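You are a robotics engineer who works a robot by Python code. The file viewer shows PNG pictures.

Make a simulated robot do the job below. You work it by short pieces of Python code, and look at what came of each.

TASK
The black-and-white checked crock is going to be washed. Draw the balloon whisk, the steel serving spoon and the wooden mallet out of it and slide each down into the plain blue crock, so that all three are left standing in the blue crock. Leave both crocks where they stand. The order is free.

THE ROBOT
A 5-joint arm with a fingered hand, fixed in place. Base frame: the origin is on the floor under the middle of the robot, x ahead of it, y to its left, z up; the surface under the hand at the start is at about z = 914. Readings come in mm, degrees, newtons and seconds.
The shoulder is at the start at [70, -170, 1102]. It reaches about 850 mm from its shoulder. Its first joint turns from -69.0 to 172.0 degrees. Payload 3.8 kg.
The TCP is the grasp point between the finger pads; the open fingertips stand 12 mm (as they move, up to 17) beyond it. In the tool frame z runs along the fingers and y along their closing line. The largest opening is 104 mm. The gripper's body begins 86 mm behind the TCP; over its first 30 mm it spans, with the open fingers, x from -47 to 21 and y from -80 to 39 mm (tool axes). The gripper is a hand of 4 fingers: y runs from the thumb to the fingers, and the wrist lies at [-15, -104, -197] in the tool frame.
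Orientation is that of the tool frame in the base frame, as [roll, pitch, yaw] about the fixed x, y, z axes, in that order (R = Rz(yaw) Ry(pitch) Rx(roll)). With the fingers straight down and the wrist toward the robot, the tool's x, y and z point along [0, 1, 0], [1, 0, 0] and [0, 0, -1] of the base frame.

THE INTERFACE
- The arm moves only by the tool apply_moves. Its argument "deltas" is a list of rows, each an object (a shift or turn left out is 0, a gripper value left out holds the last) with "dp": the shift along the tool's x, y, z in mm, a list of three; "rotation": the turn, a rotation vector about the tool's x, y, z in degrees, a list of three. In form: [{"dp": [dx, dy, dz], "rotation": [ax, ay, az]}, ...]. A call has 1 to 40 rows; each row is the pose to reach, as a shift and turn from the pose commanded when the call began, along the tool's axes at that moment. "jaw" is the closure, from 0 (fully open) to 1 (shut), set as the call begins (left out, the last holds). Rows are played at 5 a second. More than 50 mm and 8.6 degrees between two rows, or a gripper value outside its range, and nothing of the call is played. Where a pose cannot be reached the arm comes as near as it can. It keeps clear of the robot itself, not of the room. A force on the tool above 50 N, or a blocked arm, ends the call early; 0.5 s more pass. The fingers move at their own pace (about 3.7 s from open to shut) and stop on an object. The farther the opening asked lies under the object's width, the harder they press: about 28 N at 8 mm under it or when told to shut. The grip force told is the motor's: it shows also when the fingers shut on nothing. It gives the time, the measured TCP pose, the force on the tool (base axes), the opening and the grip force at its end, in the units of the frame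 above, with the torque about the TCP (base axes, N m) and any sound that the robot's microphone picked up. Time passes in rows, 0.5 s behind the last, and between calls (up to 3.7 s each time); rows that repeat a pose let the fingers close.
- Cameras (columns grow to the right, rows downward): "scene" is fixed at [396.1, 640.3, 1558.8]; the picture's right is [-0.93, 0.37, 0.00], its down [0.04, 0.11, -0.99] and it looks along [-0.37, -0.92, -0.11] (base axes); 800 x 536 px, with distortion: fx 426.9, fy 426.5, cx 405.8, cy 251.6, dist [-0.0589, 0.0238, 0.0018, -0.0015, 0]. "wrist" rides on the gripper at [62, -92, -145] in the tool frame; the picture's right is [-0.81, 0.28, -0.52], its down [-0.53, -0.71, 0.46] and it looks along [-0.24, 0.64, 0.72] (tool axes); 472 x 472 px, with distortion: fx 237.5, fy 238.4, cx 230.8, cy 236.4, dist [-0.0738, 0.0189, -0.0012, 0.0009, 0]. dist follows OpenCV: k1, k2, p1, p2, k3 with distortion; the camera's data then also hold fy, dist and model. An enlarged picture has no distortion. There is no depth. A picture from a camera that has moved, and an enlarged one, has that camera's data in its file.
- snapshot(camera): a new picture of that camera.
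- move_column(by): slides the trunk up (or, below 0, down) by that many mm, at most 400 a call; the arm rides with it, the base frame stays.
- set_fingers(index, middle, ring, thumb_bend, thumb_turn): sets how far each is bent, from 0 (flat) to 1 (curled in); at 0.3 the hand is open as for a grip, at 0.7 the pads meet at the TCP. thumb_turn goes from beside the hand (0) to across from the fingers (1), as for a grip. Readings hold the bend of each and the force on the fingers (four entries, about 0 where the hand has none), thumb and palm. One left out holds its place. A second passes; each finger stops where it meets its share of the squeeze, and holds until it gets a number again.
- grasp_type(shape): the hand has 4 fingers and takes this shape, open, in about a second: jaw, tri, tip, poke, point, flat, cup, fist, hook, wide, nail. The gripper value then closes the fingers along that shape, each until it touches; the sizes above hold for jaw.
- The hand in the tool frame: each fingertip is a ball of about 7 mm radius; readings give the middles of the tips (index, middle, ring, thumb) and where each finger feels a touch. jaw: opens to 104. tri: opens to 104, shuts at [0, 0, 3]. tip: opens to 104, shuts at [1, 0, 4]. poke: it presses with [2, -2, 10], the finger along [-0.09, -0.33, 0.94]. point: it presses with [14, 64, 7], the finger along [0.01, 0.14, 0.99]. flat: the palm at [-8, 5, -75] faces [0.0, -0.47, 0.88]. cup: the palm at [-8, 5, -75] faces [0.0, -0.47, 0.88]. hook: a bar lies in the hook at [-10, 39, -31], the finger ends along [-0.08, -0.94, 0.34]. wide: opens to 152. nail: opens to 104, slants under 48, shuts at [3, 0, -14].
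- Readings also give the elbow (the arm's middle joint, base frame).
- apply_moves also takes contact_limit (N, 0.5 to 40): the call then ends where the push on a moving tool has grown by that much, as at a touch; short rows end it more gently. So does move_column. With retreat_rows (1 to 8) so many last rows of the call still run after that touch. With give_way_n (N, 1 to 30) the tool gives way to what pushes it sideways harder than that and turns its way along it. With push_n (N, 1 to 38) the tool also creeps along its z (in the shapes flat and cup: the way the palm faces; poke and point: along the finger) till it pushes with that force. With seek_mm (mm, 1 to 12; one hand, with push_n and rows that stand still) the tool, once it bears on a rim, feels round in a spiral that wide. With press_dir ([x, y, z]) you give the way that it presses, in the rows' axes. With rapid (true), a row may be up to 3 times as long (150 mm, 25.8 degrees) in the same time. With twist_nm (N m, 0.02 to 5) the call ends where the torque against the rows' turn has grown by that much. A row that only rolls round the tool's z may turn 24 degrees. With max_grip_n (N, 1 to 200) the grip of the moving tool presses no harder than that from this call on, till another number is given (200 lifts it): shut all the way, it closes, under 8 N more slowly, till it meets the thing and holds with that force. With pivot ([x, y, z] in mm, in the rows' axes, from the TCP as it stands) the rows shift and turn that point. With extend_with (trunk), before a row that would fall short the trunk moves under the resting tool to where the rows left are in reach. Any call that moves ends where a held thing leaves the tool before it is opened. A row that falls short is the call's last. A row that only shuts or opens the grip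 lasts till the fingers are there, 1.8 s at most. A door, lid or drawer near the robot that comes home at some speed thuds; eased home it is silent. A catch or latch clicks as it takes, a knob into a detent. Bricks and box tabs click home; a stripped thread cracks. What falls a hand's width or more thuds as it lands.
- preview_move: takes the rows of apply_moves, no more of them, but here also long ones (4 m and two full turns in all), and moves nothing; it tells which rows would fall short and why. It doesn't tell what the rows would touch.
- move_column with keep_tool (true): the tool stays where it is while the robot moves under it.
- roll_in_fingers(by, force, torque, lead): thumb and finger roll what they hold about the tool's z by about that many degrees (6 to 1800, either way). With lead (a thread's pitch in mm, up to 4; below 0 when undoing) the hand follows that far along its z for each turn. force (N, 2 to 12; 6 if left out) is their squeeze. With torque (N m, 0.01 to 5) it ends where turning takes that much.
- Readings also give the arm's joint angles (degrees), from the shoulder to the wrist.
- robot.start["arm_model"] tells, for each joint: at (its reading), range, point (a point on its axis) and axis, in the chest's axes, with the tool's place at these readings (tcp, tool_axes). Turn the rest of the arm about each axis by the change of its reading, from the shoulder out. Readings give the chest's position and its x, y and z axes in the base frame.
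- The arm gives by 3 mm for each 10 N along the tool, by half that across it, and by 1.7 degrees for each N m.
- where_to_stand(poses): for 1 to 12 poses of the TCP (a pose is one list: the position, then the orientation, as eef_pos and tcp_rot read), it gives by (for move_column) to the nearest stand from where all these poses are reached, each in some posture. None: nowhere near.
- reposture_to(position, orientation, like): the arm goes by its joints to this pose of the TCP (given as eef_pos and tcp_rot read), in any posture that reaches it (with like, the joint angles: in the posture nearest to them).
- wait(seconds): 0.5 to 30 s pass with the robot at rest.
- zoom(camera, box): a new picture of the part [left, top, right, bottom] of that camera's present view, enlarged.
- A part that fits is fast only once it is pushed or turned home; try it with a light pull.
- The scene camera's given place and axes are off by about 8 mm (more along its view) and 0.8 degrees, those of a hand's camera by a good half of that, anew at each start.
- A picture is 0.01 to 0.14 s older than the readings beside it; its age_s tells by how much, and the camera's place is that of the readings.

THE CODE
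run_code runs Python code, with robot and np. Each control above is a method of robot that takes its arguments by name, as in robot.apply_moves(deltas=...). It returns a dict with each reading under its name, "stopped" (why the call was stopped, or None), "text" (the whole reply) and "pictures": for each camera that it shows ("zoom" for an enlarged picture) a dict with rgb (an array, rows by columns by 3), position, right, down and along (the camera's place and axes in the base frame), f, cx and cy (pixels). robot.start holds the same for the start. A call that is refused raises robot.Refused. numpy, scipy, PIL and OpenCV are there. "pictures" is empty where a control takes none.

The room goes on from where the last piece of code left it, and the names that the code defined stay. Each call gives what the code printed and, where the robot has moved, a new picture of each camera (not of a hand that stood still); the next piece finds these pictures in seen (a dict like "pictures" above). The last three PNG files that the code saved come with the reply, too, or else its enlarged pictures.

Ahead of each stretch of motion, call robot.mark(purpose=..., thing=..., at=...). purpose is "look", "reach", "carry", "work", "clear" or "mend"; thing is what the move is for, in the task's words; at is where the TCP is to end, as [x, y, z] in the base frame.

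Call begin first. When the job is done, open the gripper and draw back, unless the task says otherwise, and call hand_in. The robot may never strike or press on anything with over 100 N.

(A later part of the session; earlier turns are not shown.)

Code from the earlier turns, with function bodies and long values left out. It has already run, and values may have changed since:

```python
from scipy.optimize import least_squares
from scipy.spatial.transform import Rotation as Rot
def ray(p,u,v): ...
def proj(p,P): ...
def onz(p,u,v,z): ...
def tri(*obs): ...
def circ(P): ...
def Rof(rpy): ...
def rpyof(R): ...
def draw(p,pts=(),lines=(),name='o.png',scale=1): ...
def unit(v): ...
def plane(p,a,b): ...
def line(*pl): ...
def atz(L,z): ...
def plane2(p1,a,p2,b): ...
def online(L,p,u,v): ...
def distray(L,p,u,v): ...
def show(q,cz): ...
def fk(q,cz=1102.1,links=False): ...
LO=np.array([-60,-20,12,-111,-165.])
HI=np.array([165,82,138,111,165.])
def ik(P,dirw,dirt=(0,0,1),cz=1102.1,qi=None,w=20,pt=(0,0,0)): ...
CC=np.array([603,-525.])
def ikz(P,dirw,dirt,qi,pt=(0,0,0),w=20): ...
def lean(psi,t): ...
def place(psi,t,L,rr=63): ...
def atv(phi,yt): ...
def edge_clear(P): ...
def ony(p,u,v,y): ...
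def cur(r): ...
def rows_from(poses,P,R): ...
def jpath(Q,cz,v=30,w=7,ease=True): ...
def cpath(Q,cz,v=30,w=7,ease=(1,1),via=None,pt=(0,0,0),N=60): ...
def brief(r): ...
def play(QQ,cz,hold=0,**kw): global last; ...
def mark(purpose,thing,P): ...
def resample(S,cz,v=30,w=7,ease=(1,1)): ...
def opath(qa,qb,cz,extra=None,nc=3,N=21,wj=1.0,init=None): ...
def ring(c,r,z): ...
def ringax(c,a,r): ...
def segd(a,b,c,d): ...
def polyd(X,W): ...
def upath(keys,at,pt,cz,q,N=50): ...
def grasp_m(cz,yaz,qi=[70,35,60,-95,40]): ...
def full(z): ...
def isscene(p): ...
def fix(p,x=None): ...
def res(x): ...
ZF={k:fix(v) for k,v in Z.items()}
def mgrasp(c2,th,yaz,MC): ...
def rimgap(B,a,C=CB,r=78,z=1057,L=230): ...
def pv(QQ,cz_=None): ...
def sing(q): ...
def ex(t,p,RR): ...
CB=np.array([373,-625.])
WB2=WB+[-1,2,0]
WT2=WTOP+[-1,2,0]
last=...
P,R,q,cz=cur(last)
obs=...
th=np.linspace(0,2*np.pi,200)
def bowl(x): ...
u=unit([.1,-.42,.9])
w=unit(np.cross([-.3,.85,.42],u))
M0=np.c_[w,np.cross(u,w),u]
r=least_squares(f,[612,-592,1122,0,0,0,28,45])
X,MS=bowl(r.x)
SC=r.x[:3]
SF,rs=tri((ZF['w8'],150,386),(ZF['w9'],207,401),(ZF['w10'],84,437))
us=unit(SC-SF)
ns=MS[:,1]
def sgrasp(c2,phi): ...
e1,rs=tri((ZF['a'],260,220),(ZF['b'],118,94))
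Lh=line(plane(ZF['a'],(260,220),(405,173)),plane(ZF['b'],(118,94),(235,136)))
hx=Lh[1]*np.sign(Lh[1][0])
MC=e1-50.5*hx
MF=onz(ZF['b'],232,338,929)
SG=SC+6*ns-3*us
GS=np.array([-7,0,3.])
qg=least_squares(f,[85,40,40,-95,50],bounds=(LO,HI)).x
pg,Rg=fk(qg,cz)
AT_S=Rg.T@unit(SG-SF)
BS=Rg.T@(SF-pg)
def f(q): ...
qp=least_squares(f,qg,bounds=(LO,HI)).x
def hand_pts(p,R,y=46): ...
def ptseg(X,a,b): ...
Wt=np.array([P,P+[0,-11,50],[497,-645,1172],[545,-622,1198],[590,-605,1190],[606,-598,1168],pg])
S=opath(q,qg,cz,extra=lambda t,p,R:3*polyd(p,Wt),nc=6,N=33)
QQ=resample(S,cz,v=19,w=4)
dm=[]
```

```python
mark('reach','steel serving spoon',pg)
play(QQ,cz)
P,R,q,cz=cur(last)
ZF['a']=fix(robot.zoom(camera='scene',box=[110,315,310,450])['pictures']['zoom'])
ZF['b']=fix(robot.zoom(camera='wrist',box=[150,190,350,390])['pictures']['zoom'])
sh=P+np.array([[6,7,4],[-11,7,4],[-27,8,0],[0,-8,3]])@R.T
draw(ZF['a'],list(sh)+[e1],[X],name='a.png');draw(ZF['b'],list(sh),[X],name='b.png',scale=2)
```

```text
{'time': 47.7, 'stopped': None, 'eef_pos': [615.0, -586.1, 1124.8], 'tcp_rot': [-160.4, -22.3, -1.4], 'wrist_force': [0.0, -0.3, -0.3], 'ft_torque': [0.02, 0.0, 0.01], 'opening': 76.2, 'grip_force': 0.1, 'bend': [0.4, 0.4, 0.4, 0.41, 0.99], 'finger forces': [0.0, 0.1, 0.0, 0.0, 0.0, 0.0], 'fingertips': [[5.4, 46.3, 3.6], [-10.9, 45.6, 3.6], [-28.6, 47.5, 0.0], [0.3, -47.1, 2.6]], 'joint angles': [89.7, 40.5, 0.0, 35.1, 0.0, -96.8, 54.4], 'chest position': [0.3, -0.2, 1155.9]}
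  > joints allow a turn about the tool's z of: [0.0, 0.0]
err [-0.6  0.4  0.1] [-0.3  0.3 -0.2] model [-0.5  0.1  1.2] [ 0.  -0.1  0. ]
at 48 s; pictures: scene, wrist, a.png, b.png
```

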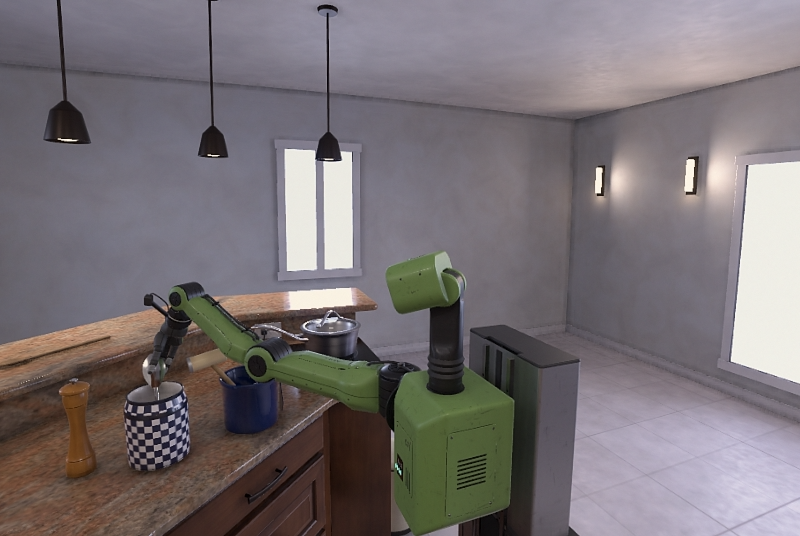

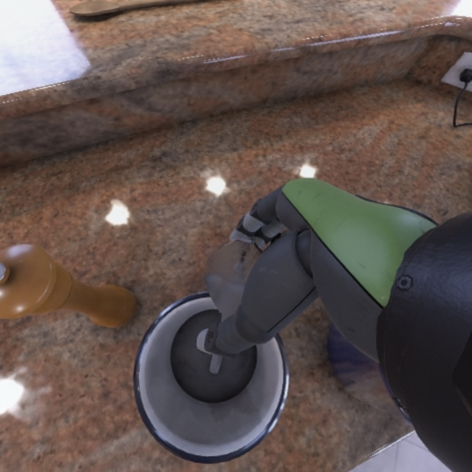

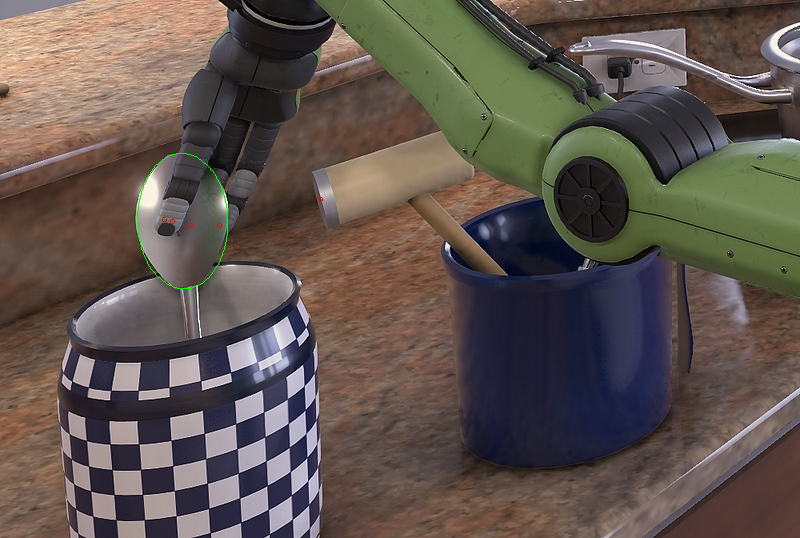

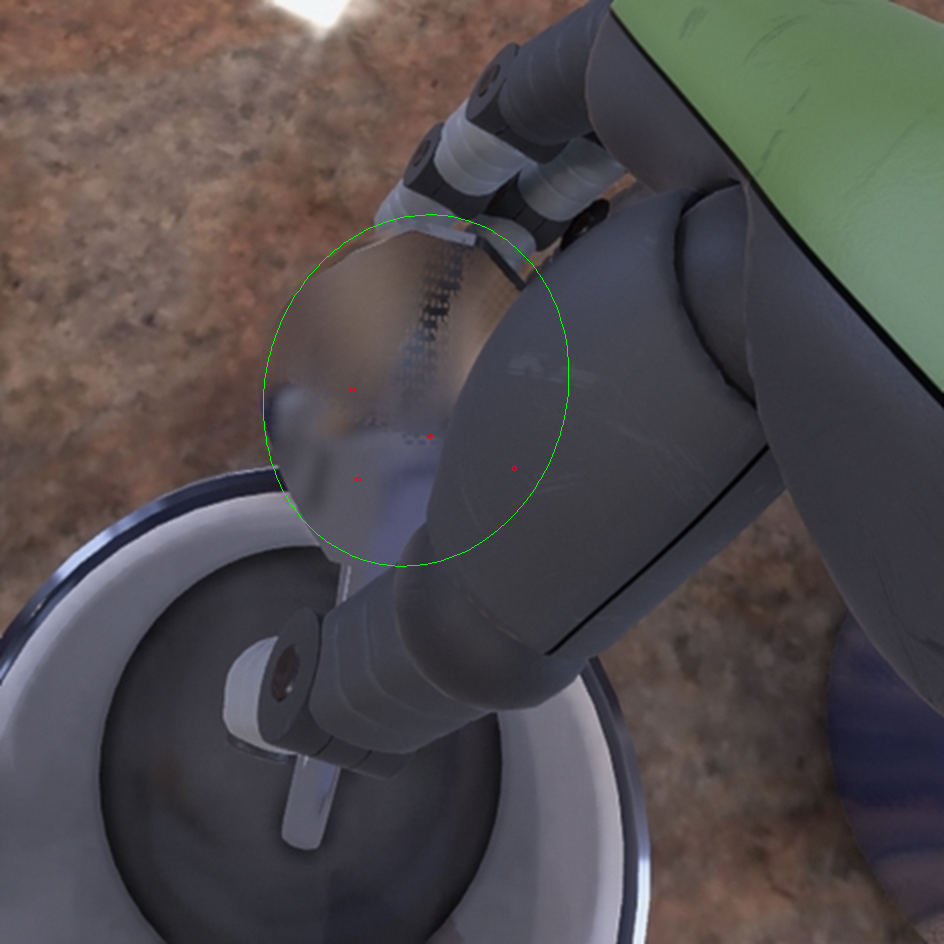

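```python
last=robot.apply_moves(deltas=[{'dp':[0,0,0]}]*10,jaw=1.0,max_grip_n=15);brief(last)
P,R,q,cz=cur(last)
ZF['a']=fix(robot.zoom(camera='scene',box=[105,335,215,410])['pictures']['zoom'])
ZF['b']=fix(robot.zoom(camera='wrist',box=[150,190,350,390])['pictures']['zoom'])
draw(ZF['a'],[],[X],name='a.png');draw(ZF['b'],[SF],[X],name='b.png',scale=2)
```

```text
{'time': 52.6, 'stopped': None, 'eef_pos': [614.7, -585.8, 1123.9], 'tcp_rot': [-160.1, -22.3, -1.6], 'wrist_force': [0.9, 1.6, 1.0], 'ft_torque': [0.09, -0.02, -0.01], 'opening': 0.0, 'grip_force': 15.2, 'bend': [0.7, 0.72, 0.71, 0.67, 1.0], 'finger forces': [10.2, 2.9, 2.6, 0.0, 16.4, 0.0], 'fingertips': [[7.2, 3.8, 4.2], [-11.3, 0.2, 3.0], [-29.4, 1.9, 0.9], [1.8, -12.2, 3.2]], 'joint angles': [89.9, 40.5, 0.0, 34.8, 0.0, -96.8, 54.4], 'chest position': [0.1, 0.2, 1155.9]}
  > mean force: [-0.17, 0.43, 0.21]
  > touch: [[8.5, 0.1, 3.9], [-9.8, -5.6, 1.0], [-28.0, -1.9, -1.2], [-0.1, -6.8, 4.2]]
  > joints allow a turn about the tool's z of: [0.0, 0.0]
at 53 s; pictures: scene, wrist, a.png, b.png
```

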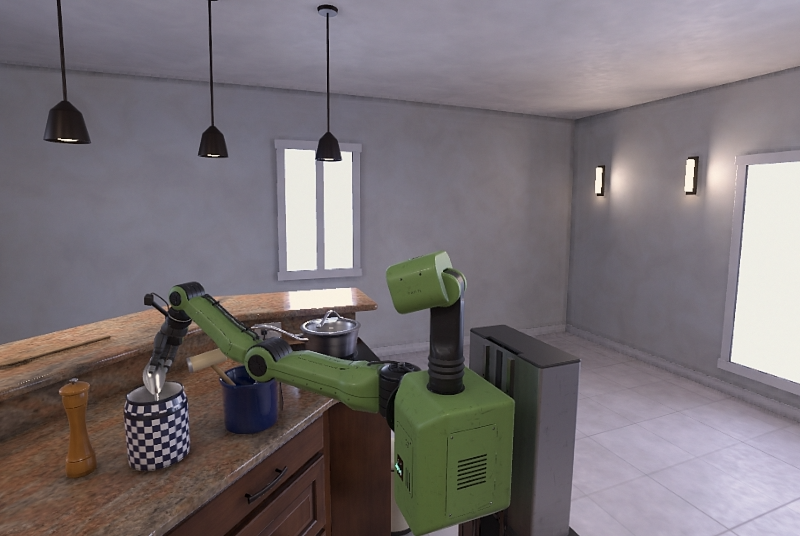

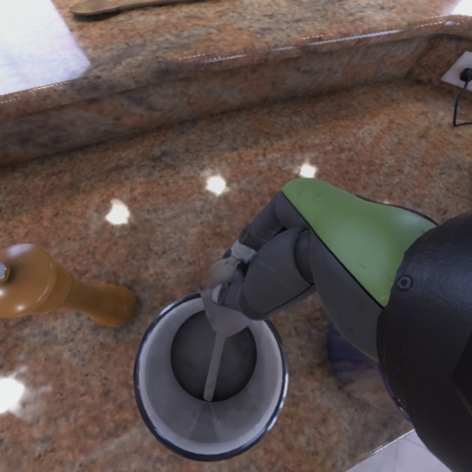

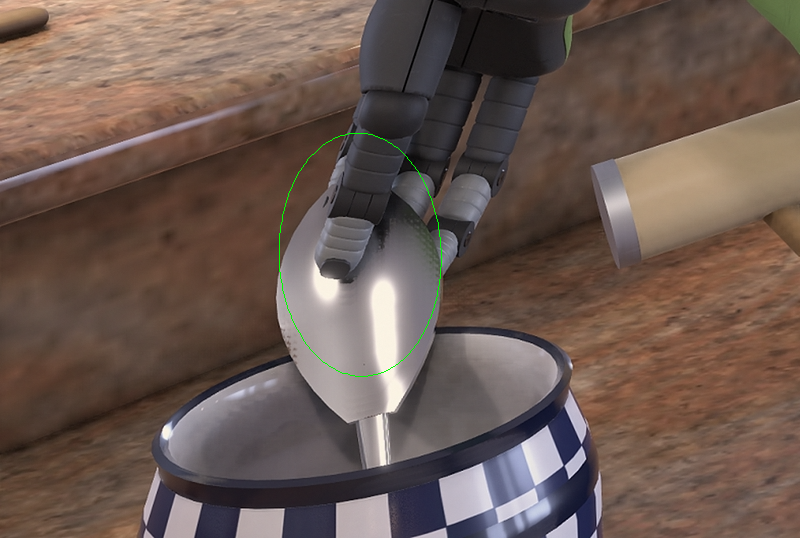

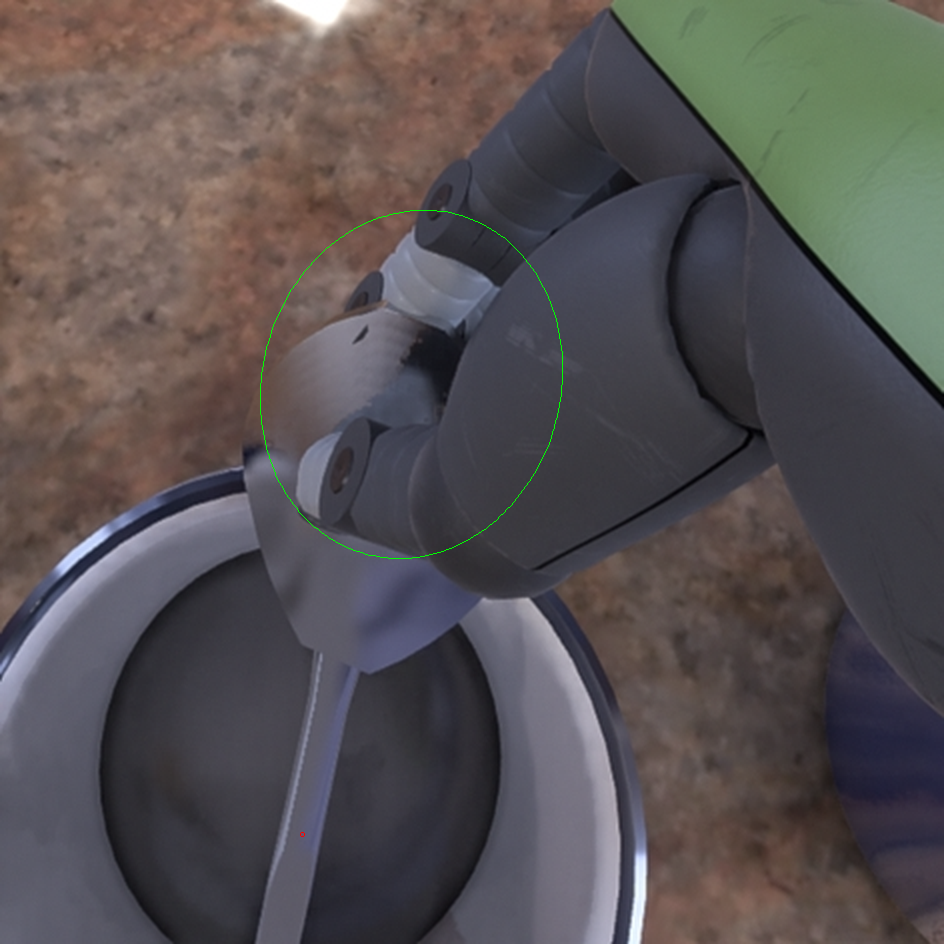

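```python
Wn=fix(seen['wrist']);SF=onz(Wn,208,400,921);N_,rs=tri((ZF['a'],371,418),(ZF['b'],168,330));us=unit(N_-SF);print(SF,N_,rs,us,np.linalg.norm(N_-SF))
AT_S=R.T@us;BS=R.T@(SF-P);print(AT_S,BS)
Wb=np.array([SF,[590,-492,990],[590,-503,1060],[580,-510,1112]])
qe,_,e=ik(Wb[-1],lean(-95,14),AT_S,cz,[100,40,50,-105,30],pt=BS);print(e,show(qe,cz))
S=opath(q,qe,cz,extra=lambda t,p,RR:3*polyd(p+RR@BS,Wb),nc=3,wj=.6)
QQ=resample(S,cz,v=17,w=3)
for qq in QQ:
    p,RR=fk(qq,cz);a=RR@AT_S;B=p+RR@BS
    print(B.round(),a.round(2),qq.round(),p.round(),round(rimgap(B,a,CC,61,1079)),round(np.linalg.norm(B[:2]-CC)))
print(pv(QQ))
```

```text
[ 580.    -462.256  921.   ] [ 604.3 -550.1 1071.5] [0.0, 0.0] [ 0.138 -0.499  0.855] 175.94709501157644
[ 0.465  0.216 -0.858] [-112.275  -56.239  204.615]
0.0 q [111.  39.  40. -98.  32.] yaz -64 y [ 0.44 -0.9   0.01] z [ 0.53  0.25 -0.81] elbow [ 304. -384. 1279.] wrist [ 417. -533. 1494.]
[ 581. -465.  925.] [ 0.14 -0.49  0.86] [ 90.  41.  35. -97.  54.] [ 615. -586. 1129.] 26 64
[ 582. -468.  934.] [ 0.13 -0.48  0.87] [ 91.  41.  36. -97.  53.] [ 615. -586. 1140.] 30 60
[ 584. -474.  947.] [ 0.12 -0.45  0.88] [ 92.  41.  37. -97.  52.] [ 614. -587. 1156.] 36 55
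[ 586. -479.  959.] [ 0.1  -0.43  0.9 ] [ 93.  41.  39. -98.  50.] [ 613. -587. 1172.] 41 49
[ 587. -484.  972.] [ 0.09 -0.41  0.91] [ 93.  41.  41. -98.  49.] [ 611. -587. 1188.] 45 44
[ 589. -489.  985.] [ 0.08 -0.39  0.92] [ 94.  41.  42. -98.  48.] [ 609. -586. 1204.] 49 39
[ 590. -493.  999.] [ 0.06 -0.37  0.93] [ 95.  41.  43. -99.  47.] [ 607. -585. 1220.] 49 35
[ 590. -496. 1013.] [ 0.05 -0.35  0.94] [ 97.  41.  44. -99.  45.] [ 604. -584. 1236.] 46 32
[ 591. -498. 1026.] [ 0.04 -0.33  0.94] [ 98.  40.  44. -99.  44.] [ 602. -582. 1251.] 43 29
[ 590. -501. 1041.] [ 0.02 -0.32  0.95] [100.  40.  44. -99.  42.] [ 599. -581. 1267.] 40 28
[ 589. -502. 1055.] [ 0.01 -0.3   0.95] [102.  40.  44. -99.  41.] [ 595. -579. 1282.] 37 26
[ 588. -504. 1069.] [ 0.01 -0.29  0.96] [104.  40.  43. -99.  39.] [ 592. -577. 1298.] 33 26
[ 586. -506. 1083.] [-0.   -0.27  0.96] [106.  40.  42. -99.  37.] [ 588. -575. 1313.] 32 26
[ 583. -508. 1097.] [-0.01 -0.26  0.97] [109.  39.  41. -98.  35.] [ 583. -573. 1328.] 36 26
[ 581. -509. 1107.] [-0.02 -0.25  0.97] [110.  39.  41. -98.  33.] [ 580. -572. 1339.] 41 27
[ 580. -510. 1112.] [-0.02 -0.24  0.97] [111.  39.  40. -98.  32.] [ 578. -571. 1344.] 44 27
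every row is in reach
at 53 s; pictures: scene, wrist
```

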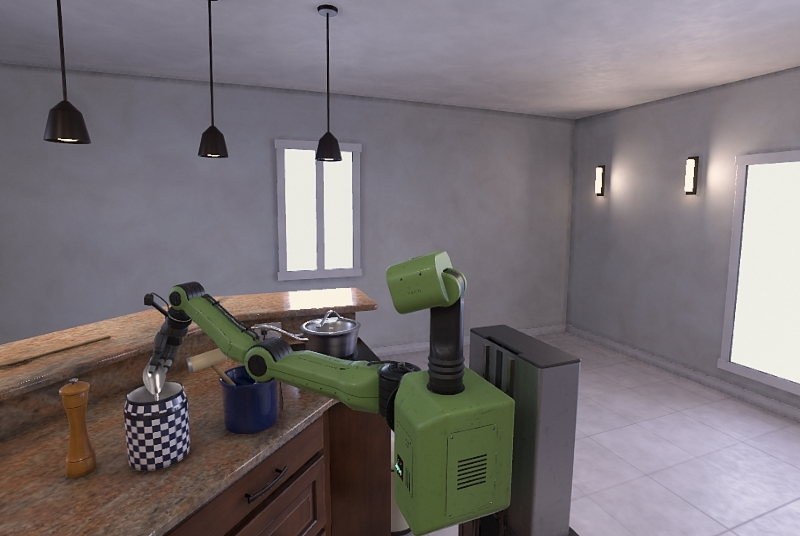

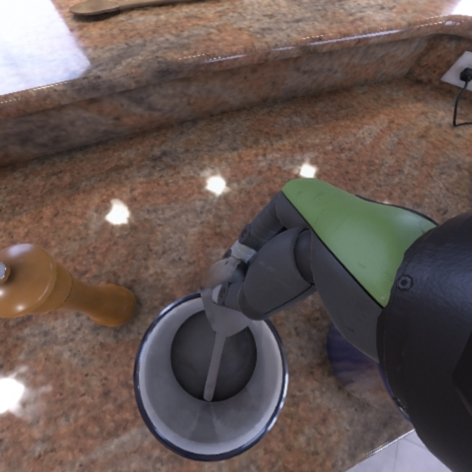

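```python
Wb=np.array([SF,[590,-484,990],[592,-488,1060],[586,-490,1115]])
qe,_,e=ik(Wb[-1],lean(-92,13),AT_S,cz,[100,40,50,-105,30],pt=BS);print(e,show(qe,cz))
S=opath(q,qe,cz,extra=lambda t,p,RR:3*polyd(p+RR@BS,Wb),nc=3,wj=.6)
QQ=resample(S,cz,v=16,w=3);t_=pv(QQ);g=min(rimgap(fk(x,cz)[0]+fk(x,cz)[1]@BS,fk(x,cz)[1]@AT_S,CC,61,1079) for x in QQ);print(t_,g,np.abs(np.diff(QQ,axis=0)).max())
if 'every' in t_ and g>15:
    mark('carry','steel serving spoon',[385,-715,1148])
    play(QQ,cz)
    P,R,q,cz=cur(last)
    ZF['a']=fix(robot.zoom(camera='scene',box=[90,265,310,415])['pictures']['zoom'])
    ZF['b']=fix(robot.zoom(camera='wrist',box=[150,200,422,472])['pictures']['zoom'])
    draw(ZF['a'],[P+R@BS],name='a.png');draw(ZF['b'],[P+R@BS],name='b.png',scale=2)
```

```text
0.0 q [ 109.   37.   44. -100.   33.] yaz -62 y [ 0.46 -0.89  0.02] z [ 0.52  0.25 -0.82] elbow [ 315. -374. 1274.] wrist [ 426. -510. 1499.]
every row is in reach 19.68662768626357 2.0240132067791734
{'time': 56.4, 'stopped': None, 'eef_pos': [585.6, -546.4, 1350.9], 'tcp_rot': [178.7, -34.5, 28.3], 'wrist_force': [-0.4, -0.1, -0.5], 'ft_torque': [0.02, -0.01, 0.0], 'opening': 0.0, 'grip_force': 14.3, 'bend': [0.7, 0.72, 0.71, 0.67, 1.0], 'finger forces': [9.3, 3.2, 2.7, 0.0, 14.8, 0.0], 'fingertips': [[6.8, 3.7, 3.7], [-11.3, 0.2, 3.0], [-29.4, 1.9, 0.9], [1.3, -12.0, 3.1]], 'joint angles': [108.7, 37.2, 0.0, 44.7, 0.0, -100.9, 33.1], 'chest position': [-0.5, 0.4, 1161.9]}
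  > touch: [[7.8, -0.3, 4.0], [-10.1, -5.4, 3.1], [-28.6, -3.1, -1.6], [-1.1, -7.4, 3.8]]
  > joints allow a turn about the tool's z of: [0.0, 0.0]
err [-1.8  0.9  2.8] [ 0.  -0.5  0.2] model [-1.5  0.7  0.1] [0.1 0.  0.1]
at 56 s; pictures: scene, wrist, a.png, b.png
```

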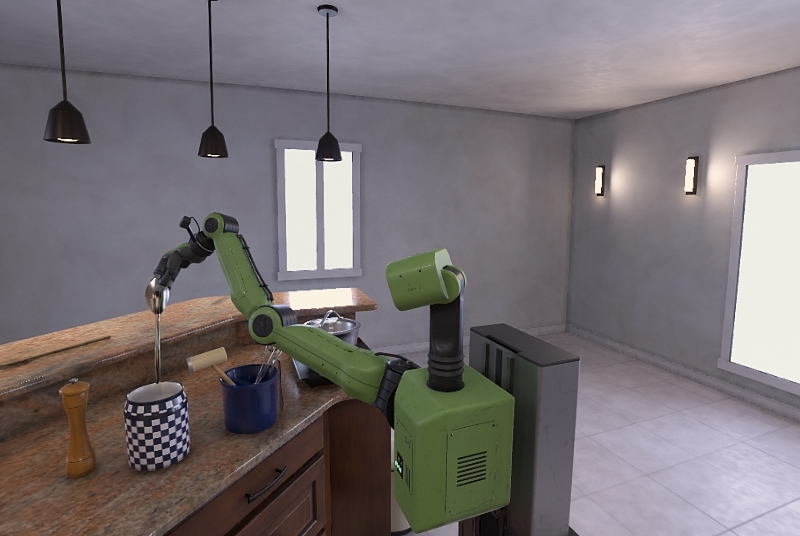

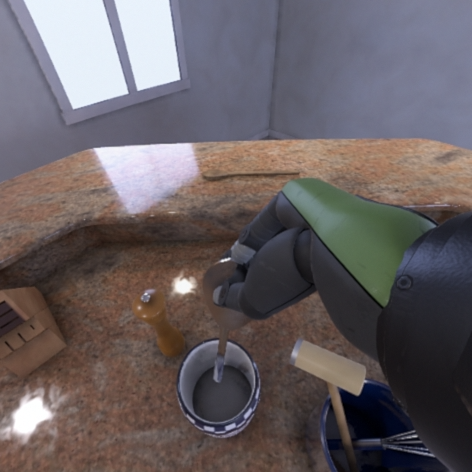

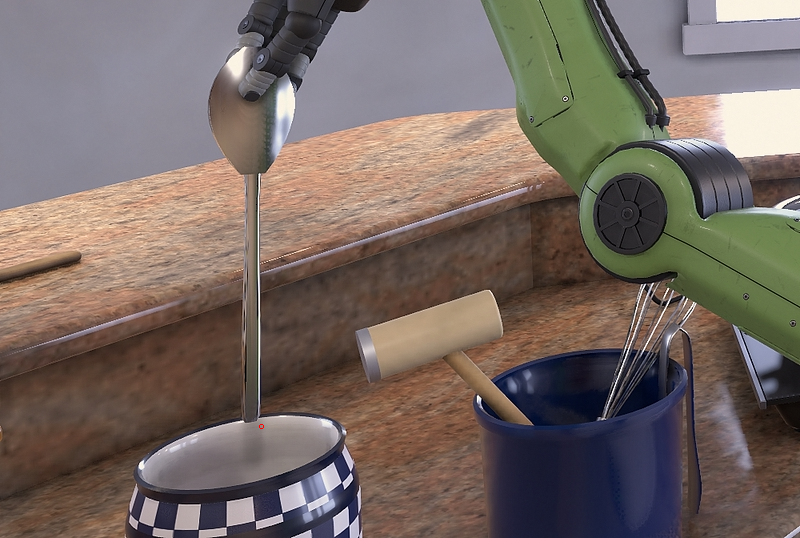

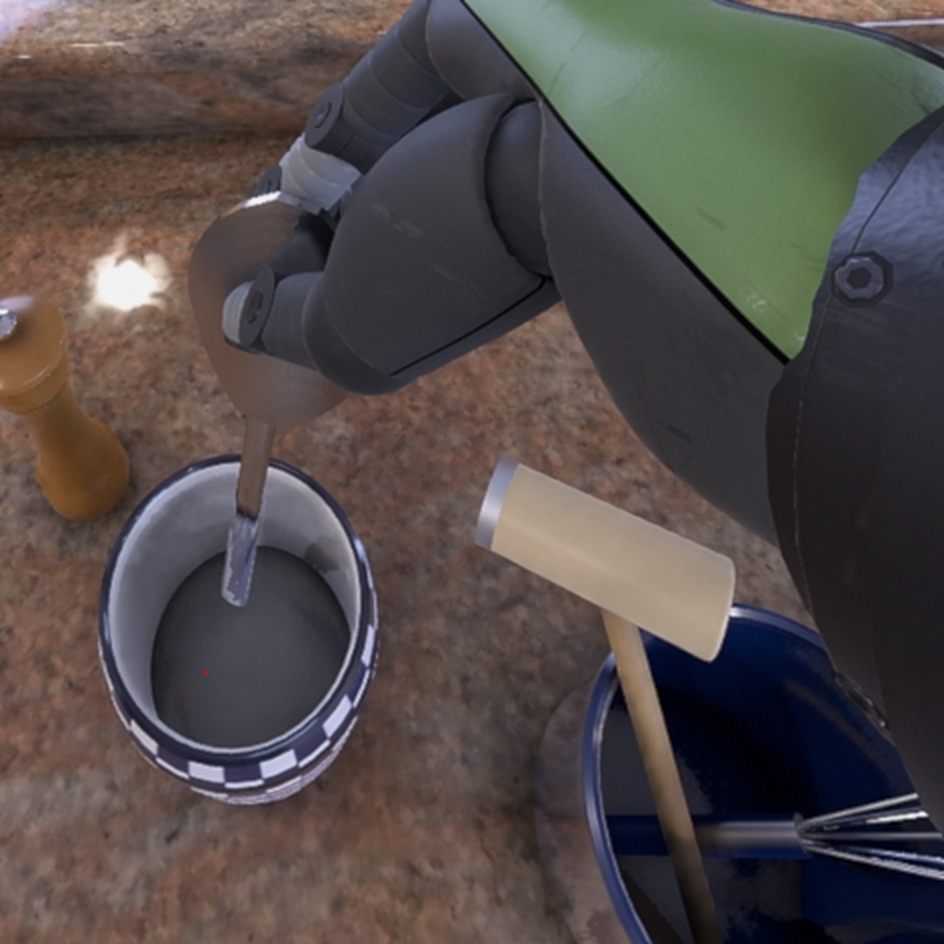

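```python
SF,rs=tri((ZF['a'],251,421),(ZF['b'],118,300));N_,rs2=tri((ZF['a'],253,174),(ZF['b'],131,211));us=unit(N_-SF);print(SF,rs,N_,rs2,us,np.linalg.norm(N_-SF))
AT_S=R.T@us;BS=R.T@(SF-P);print(AT_S,BS)
m1,r1=tri((ZF['a'],363,356),(ZF['b'],245,250));m2,r2=tri((ZF['a'],494,314),(ZF['b'],360,305));print(m1,r1,m2,r2)
Lm=line(plane(ZF['a'],(455,358),(520,424)),plane(ZF['b'],(310,310),(351,470)));MH=(atz(Lm,929),atz(Lm,1105));print(MH)
print('whisk handle top',tri((ZF['a'],606,419),(ZF['b'],399,417)))
for psi,t in ((-90,16),(-82,16),(-82,19),(-75,18)):
    G,a,B=place(psi,t,220,rr=70)
    for c2 in (cz,1100,1050):
        qq,e1_,e=ik(B,a,AT_S,c2,[80,60,50,-110,50],pt=BS);print(psi,t,c2,round(e,1),show(qq,c2),(fk(qq)[1]@AT_S).round(2))
```

```text
[ 592.9 -517.2 1111.6] [0.2, 0.2] [ 586.4 -536.4 1284.3] [0.4, 0.4] [-0.037 -0.11   0.993] 173.88553706389735
[ 0.492  0.099 -0.865] [-118.835  -26.978  208.136]
[ 533.5 -631.9 1108.7] [0.0, 0.0] [ 437.7 -655.1 1123.4] [0.4, 0.4]
(array([ 321.2, -568.6,  929. ]), array([ 476.1, -642.7, 1105. ]))
whisk handle top (array([ 355.1, -637.4, 1026.6]), [1.4, 1.4])
-90 16 1161.9 3.1 q [  73.   66.   60. -113.   67.] yaz -120 y [-0.49 -0.86 -0.16] z [ 0.36 -0.03 -0.93] elbow [ 213. -478. 1148.] wrist [ 349. -632. 1346.] [ 0.03 -0.32  0.95]
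-90 16 1100 0.6 q [  85.   65.   60. -113.   54.] yaz -107 y [-0.29 -0.94 -0.17] z [ 0.44  0.03 -0.9 ] elbow [ 214. -478. 1117.] wrist [ 304. -628. 1341.] [ 0.01 -0.28  0.96]
-90 16 1050 0.0 q [ 106.   63.   47. -108.   31.] yaz -84 y [ 0.1  -0.98 -0.18] z [ 0.5   0.2  -0.84] elbow [ 210. -471. 1122.] wrist [ 252. -662. 1330.] [ 0.   -0.28  0.96]
-82 16 1161.9 1.5 q [  72.   65.   61. -113.   66.] yaz -118 y [-0.46 -0.88 -0.14] z [ 0.35 -0.04 -0.94] elbow [ 217. -476. 1144.] wrist [ 356. -622. 1346.] [ 0.05 -0.29  0.96]
-82 16 1100 0.0 q [  86.   64.   58. -112.   50.] yaz -103 y [-0.22 -0.96 -0.16] z [ 0.43  0.05 -0.9 ] elbow [ 221. -474. 1121.] wrist [ 311. -630. 1342.] [ 0.04 -0.27  0.96]
-82 16 1050 0.8 q [ 114.   61.   37. -105.   21.] yaz -73 y [ 0.28 -0.95 -0.16] z [ 0.47  0.29 -0.83] elbow [ 205. -468. 1144.] wrist [ 250. -681. 1327.] [ 0.03 -0.26  0.96]
-82 19 1161.9 0.5 q [  74.   65.   59. -113.   65.] yaz -118 y [-0.46 -0.87 -0.17] z [ 0.35  0.   -0.94] elbow [ 218. -476. 1149.] wrist [ 353. -631. 1347.] [ 0.05 -0.33  0.94]
-82 19 1100 0.0 q [  91.   64.   52. -110.   46.] yaz -99 y [-0.15 -0.96 -0.22] z [ 0.44  0.13 -0.89] elbow [ 220. -473. 1133.] wrist [ 303. -650. 1341.] [ 0.05 -0.32  0.95]
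-82 19 1050 2.3 q [ 115.   62.   37. -105.   22.] yaz -74 y [ 0.27 -0.94 -0.19] z [ 0.48  0.31 -0.82] elbow [ 202. -469. 1145.] wrist [ 246. -685. 1325.] [ 0.02 -0.29  0.96]
-75 18 1161.9 0.0 q [  73.   64.   60. -113.   63.] yaz -115 y [-0.41 -0.9  -0.14] z [ 0.34 -0.01 -0.94] elbow [ 222. -474. 1146.] wrist [ 361. -622. 1346.] [ 0.08 -0.3   0.95]
-75 18 1100 0.0 q [  93.   62.   51. -109.   41.] yaz -94 y [-0.07 -0.98 -0.2 ] z [ 0.42  0.15 -0.9 ] elbow [ 226. -470. 1137.] wrist [ 311. -649. 1342.] [ 0.08 -0.3   0.95]
-75 18 1050 2.9 q [ 114.   61.   37. -105.   20.] yaz -72 y [ 0.3  -0.94 -0.17] z [ 0.46  0.3  -0.84] elbow [ 209. -466. 1145.] wrist [ 257. -678. 1329.] [ 0.04 -0.26  0.96]
at 56 s; pictures: none, as the robot has not moved
```

```python
G,a,B=place(-88,16,220,rr=70);B[2]=925;czp=1065
qput,_,e=ik(B,a,AT_S,czp,[100,60,50,-110,35],pt=BS);Bo=B+[0,0,cz-czp];print(e,B,show(qput,czp))
Wb=np.array([SF,[520,-538,1116],[440,-568,1108],[395,-598,1085],[378,-630,1052],Bo]);SH=np.array([70,-169.4,cz])
def ex(t,p,RR):
    dw=np.linalg.norm(p+RR@[-15,-104,-197]-SH)
    return np.r_[2.5*polyd(p+RR@BS,Wb),2*max(0,dw-585)]
S=opath(q,qput,cz,extra=ex,nc=4,N=27,wj=.8)
QQ=resample(S,cz,v=20,w=3.5)
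for qq in QQ:
    p,RR=fk(qq,cz);a=RR@AT_S;B_=p+RR@BS;T_=B_+250*a
    print(B_.round(),a.round(2),qq.round(),p.round(),'chk',round(rimgap(B_,a,CC,61,1079)),'blue',round(rimgap(B_,a,CB)),'whisk',round(segd(B_,T_,WB2,WT2)),'head',round(segd(B_,T_,m1,m2)),'handle',round(segd(B_,T_,*MH)))
print(pv(QQ))
p,RR=fk(qput,czp);H=np.vstack([hand_pts(p,RR,38),hand_pts(p,RR,8),p+np.array([[-40,30,-60],[-40,0,-90],[-55,-60,-135]])@RR.T])
print(ptseg(H,m1,m2).round(),ptseg(H,WB2,WT2).round())
```

```text
0.0 [ 374.062 -655.411  925.   ] q [ 100.   63.   51. -110.   37.] yaz -90 y [-0.01 -0.98 -0.18] z [ 0.49  0.15 -0.86] elbow [ 215. -472. 1121.] wrist [ 268. -651. 1337.]
[ 593. -519. 1112.] [-0.05 -0.11  0.99] [ 108.   37.   46. -102.   34.] [ 584. -549. 1351.] chk 57 blue 172 whisk 257 head 127 handle 170
[ 591. -520. 1112.] [-0.06 -0.12  0.99] [ 107.   38.   49. -103.   36.] [ 578. -552. 1351.] chk 55 blue 170 whisk 256 head 126 handle 168
[ 587. -520. 1113.] [-0.08 -0.14  0.99] [ 105.   39.   53. -105.   39.] [ 569. -556. 1351.] chk 52 blue 166 whisk 253 head 123 handle 164
[ 581. -521. 1113.] [-0.1  -0.15  0.98] [ 104.   40.   56. -107.   42.] [ 558. -561. 1349.] chk 48 blue 162 whisk 249 head 120 handle 160
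[ 574. -522. 1113.] [-0.12 -0.18  0.98] [ 103.   41.   58. -109.   44.] [ 547. -567. 1348.] chk 43 blue 155 whisk 244 head 116 handle 154
[ 563. -525. 1113.] [-0.13 -0.2   0.97] [ 102.   43.   60. -110.   46.] [ 532. -577. 1346.] chk 37 blue 145 whisk 235 head 109 handle 144
[ 548. -530. 1114.] [-0.13 -0.23  0.96] [ 103.   44.   59. -112.   46.] [ 517. -588. 1346.] chk 32 blue 130 whisk 224 head 101 handle 131
[ 530. -536. 1115.] [-0.12 -0.25  0.96] [ 105.   46.   57. -113.   45.] [ 501. -598. 1346.] chk 35 blue 115 whisk 211 head 95 handle 118
[ 510. -543. 1116.] [-0.11 -0.26  0.96] [ 108.   47.   55. -113.   42.] [ 485. -609. 1346.] chk 47 blue 98 whisk 196 head 91 handle 104
[ 489. -550. 1115.] [-0.09 -0.28  0.96] [ 110.   49.   52. -113.   39.] [ 469. -620. 1345.] chk 63 blue 81 whisk 180 head 88 handle 92
[ 468. -559. 1112.] [-0.06 -0.28  0.96] [ 112.   50.   50. -113.   35.] [ 454. -630. 1342.] chk 82 blue 64 whisk 162 head 82 handle 81
[ 448. -569. 1107.] [-0.04 -0.29  0.96] [ 114.   52.   48. -113.   32.] [ 439. -641. 1337.] chk 101 blue 50 whisk 143 head 75 handle 69
[ 430. -580. 1099.] [-0.03 -0.29  0.96] [ 115.   54.   47. -113.   30.] [ 425. -652. 1329.] chk 119 blue 40 whisk 122 head 66 handle 58
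[ 415. -592. 1090.] [-0.01 -0.28  0.96] [ 114.   55.   47. -113.   28.] [ 412. -663. 1320.] chk 136 blue 38 whisk 101 head 57 handle 49
[ 401. -605. 1079.] [-0.   -0.28  0.96] [ 113.   57.   47. -113.   27.] [ 401. -674. 1310.] chk 153 blue 46 whisk 80 head 52 handle 42
[ 389. -617. 1067.] [ 0.01 -0.27  0.96] [ 111.   59.   49. -113.   28.] [ 392. -686. 1298.] chk 170 blue 58 whisk 60 head 53 handle 41
[ 380. -629. 1055.] [ 0.01 -0.27  0.96] [ 108.   60.   50. -112.   29.] [ 384. -697. 1286.] chk 184 blue 65 whisk 42 head 57 handle 43
[ 375. -639. 1043.] [ 0.02 -0.27  0.96] [ 106.   61.   51. -112.   31.] [ 380. -707. 1275.] chk 194 blue 55 whisk 29 head 62 handle 47
[ 373. -648. 1033.] [ 0.01 -0.27  0.96] [ 103.   62.   51. -111.   34.] [ 377. -716. 1264.] chk 200 blue 44 whisk 24 head 65 handle 51
[ 374. -653. 1026.] [ 0.01 -0.27  0.96] [ 101.   63.   51. -110.   36.] [ 377. -722. 1257.] chk 204 blue 37 whisk 25 head 68 handle 54
[ 374. -655. 1022.] [ 0.01 -0.28  0.96] [ 100.   63.   51. -110.   37.] [ 377. -725. 1253.] chk 205 blue 33 whisk 27 head 69 handle 56
every row is in reach
[123. 127. 136.  77. 140. 150. 102.  99. 105. 115.  91. 120. 132. 114. 174. 185. 221.] [121. 106.  92. 100. 119.  89. 103. 110.  94.  77. 101. 110.  76. 102.  80.  87. 125.]
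at 56 s; pictures: scene, wrist
```

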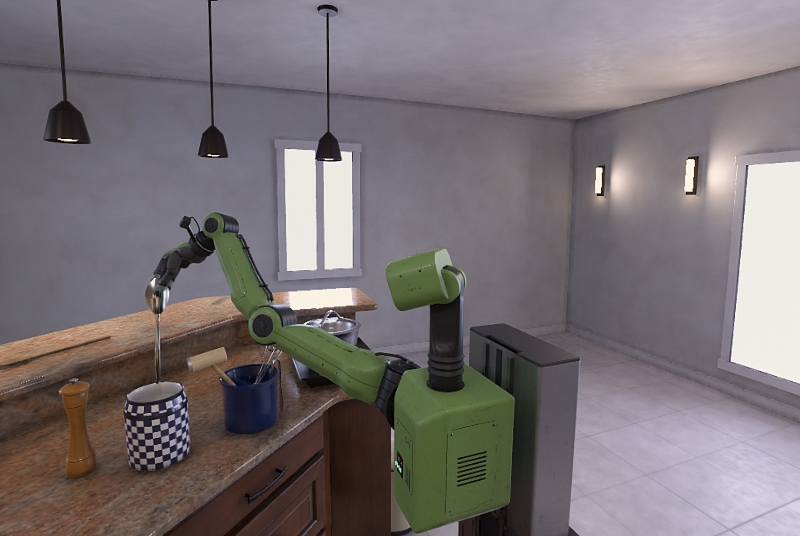

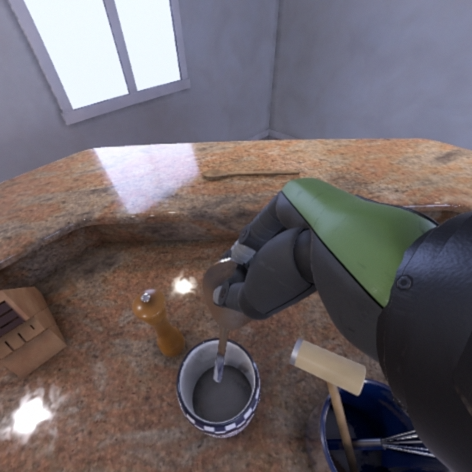

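```python
a=lean(-83,15.5);B=np.array([381,-656,925.]);czp=1072
qput,_,e=ik(B,a,AT_S,czp,[100,60,50,-110,35],pt=BS);Bo=B+[0,0,cz-czp];print(e,rimgap(B,a,CB),show(qput,czp))
Wb=np.array([SF,[520,-538,1116],[440,-570,1108],[397,-603,1087],[384,-636,1058],Bo])
def ex(t,p,RR):
    dw=np.linalg.norm(p+RR@[-15,-104,-197]-SH)
    return np.r_[2.5*polyd(p+RR@BS,Wb),2*max(0,dw-590)]
S=opath(q,qput,cz,extra=ex,nc=3,N=27,wj=1.5)
QQ=resample(S,cz,v=21,w=3.5);dm=[]
for qq in QQ:
    p,RR=fk(qq,cz);a_=RR@AT_S;B_=p+RR@BS;T_=B_+250*a_
    dm.append([rimgap(B_,a_,CC,61,1079),rimgap(B_,a_,CB),segd(B_,T_,WB2,WT2),segd(B_,T_,m1,m2)-15,segd(B_,T_,*MH)]);print(B_.round(),qq.round(),p.round(),np.round(dm[-1]))
t_=pv(QQ);print(t_)
```

```text
0.0 6.196884607731292 q [  99.   62.   51. -109.   37.] yaz -90 y [ 0.01 -0.99 -0.17] z [ 0.47  0.15 -0.87] elbow [ 221. -470. 1126.] wrist [ 283. -649. 1339.]
[ 588. -520. 1112.] [ 108.   38.   47. -102.   34.] [ 580. -549. 1351.] [ 53. 168. 253. 109. 166.]
[ 576. -523. 1113.] [ 107.   39.   50. -105.   35.] [ 567. -554. 1351.] [ 44. 156. 244. 102. 156.]
[ 557. -527. 1113.] [ 106.   40.   53. -108.   36.] [ 547. -562. 1352.] [ 35. 139. 231.  92. 141.]
[ 538. -533. 1114.] [ 107.   42.   55. -110.   36.] [ 529. -572. 1352.] [ 33. 122. 217.  84. 126.]
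[ 519. -539. 1115.] [ 108.   44.   55. -112.   35.] [ 511. -583. 1352.] [ 40. 106. 203.  79. 113.]
[ 501. -545. 1115.] [ 109.   46.   53. -113.   34.] [ 494. -594. 1351.] [ 53.  90. 189.  76. 101.]
[ 483. -552. 1114.] [ 111.   47.   52. -113.   33.] [ 478. -607. 1349.] [ 68.  75. 175.  73.  90.]
[ 466. -560. 1112.] [ 112.   49.   50. -113.   31.] [ 462. -620. 1345.] [ 84.  62. 160.  68.  79.]
[ 449. -568. 1108.] [ 114.   51.   48. -113.   30.] [ 446. -632. 1340.] [100.  51. 144.  62.  70.]
[ 433. -578. 1103.] [ 115.   53.   47. -113.   28.] [ 430. -645. 1334.] [117.  43. 127.  53.  61.]
[ 418. -590. 1096.] [ 115.   55.   47. -113.   27.] [ 416. -658. 1327.] [133.  41. 108.  44.  52.]
[ 404. -604. 1087.] [ 114.   56.   47. -113.   26.] [ 402. -671. 1318.] [150.  47.  88.  37.  46.]
[ 393. -619. 1074.] [ 112.   58.   48. -113.   27.] [ 392. -684. 1306.] [166.  57.  67.  36.  42.]
[ 385. -631. 1060.] [ 109.   60.   50. -112.   29.] [ 387. -696. 1292.] [179.  61.  49.  38.  42.]
[ 382. -641. 1046.] [ 106.   61.   50. -111.   31.] [ 386. -706. 1278.] [188.  52.  36.  40.  44.]
[ 381. -649. 1031.] [ 103.   62.   51. -110.   33.] [ 387. -715. 1263.] [195.  41.  30.  43.  48.]
[ 381. -654. 1020.] [ 100.   62.   51. -109.   35.] [ 388. -720. 1252.] [198.  34.  31.  45.  51.]
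[ 381. -656. 1015.] [  99.   62.   51. -109.   37.] [ 389. -723. 1246.] [200.  30.  32.  46.  53.]
every row is in reach
at 56 s; pictures: scene, wrist
```

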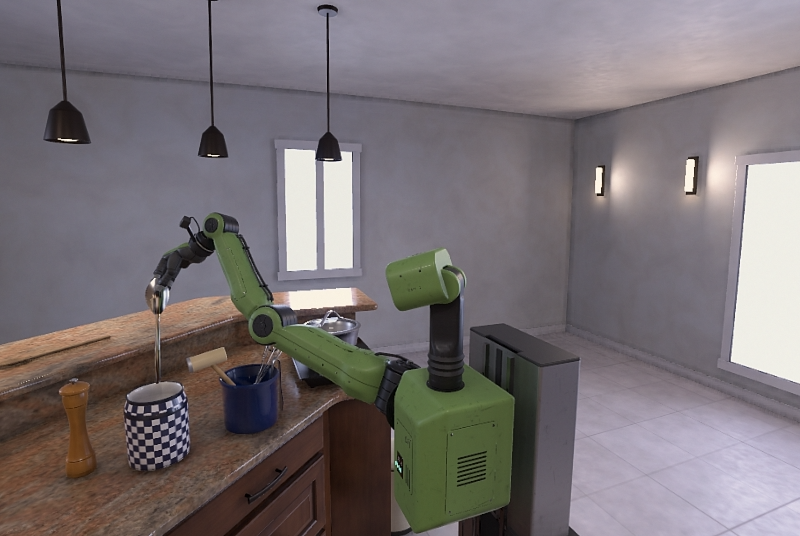

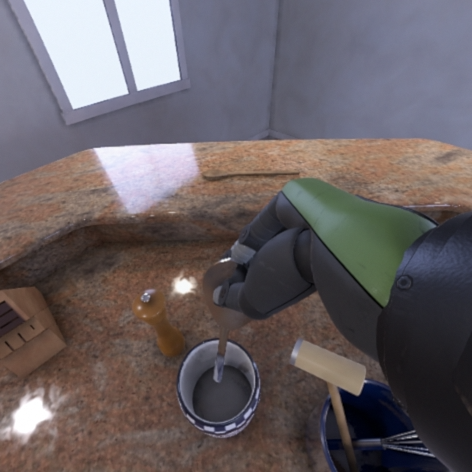

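```python
mark('carry','steel serving spoon',fk(qput,czp)[0])
play(QQ,cz)
P,R,q,cz=cur(last);print(P+R@BS,R@AT_S)
ZF['a']=fix(robot.zoom(camera='scene',box=[150,290,350,440])['pictures']['zoom'])
ZF['b']=fix(robot.zoom(camera='wrist',box=[90,222,340,472])['pictures']['zoom'])
draw(ZF['a'],[P+R@BS,P+R@(BS+174*AT_S)],name='a.png');draw(ZF['b'],[P+R@BS,B],[ring(CB,75,1060)],name='b.png',scale=2)
```

```text
{'time': 58.9, 'stopped': None, 'eef_pos': [431.8, -648.2, 1331.3], 'tcp_rot': [-170.0, -35.5, 14.1], 'wrist_force': [0.5, 0.2, -1.3], 'ft_torque': [-0.01, 0.0, -0.02], 'opening': 0.0, 'grip_force': 15.0, 'bend': [0.7, 0.72, 0.71, 0.67, 1.0], 'finger forces': [9.3, 3.2, 2.8, 0.0, 14.7, 0.0], 'fingertips': [[6.8, 3.7, 3.7], [-11.3, 0.2, 3.0], [-29.4, 1.9, 0.9], [1.3, -12.0, 3.1]], 'joint angles': [115.5, 52.7, 0.0, 45.8, 0.0, -112.5, 27.6], 'chest position': [0.1, -0.2, 1159.2]}
  > touch: [[7.6, -0.2, 5.1], [-9.7, -4.6, 3.3], [-27.6, -3.2, -0.4], [-1.2, -6.7, 4.2]]
  > out of reach, approached as far as the arm can: row 11 (row 11: the arm can't take that pose from this posture; short by 22.0 mm and 1.0 degrees)
  > joints allow a turn about the tool's z of: [0.0, 0.0]
err [42.6 74.7 84.8] [  8.9   4.9 -17.2] model [-0.3 -1.  -1. ] [0.  0.1 0. ]
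[ 435.497 -582.613 1099.233] [-0.021 -0.261  0.965]
at 59 s; pictures: scene, wrist, a.png, b.png
```

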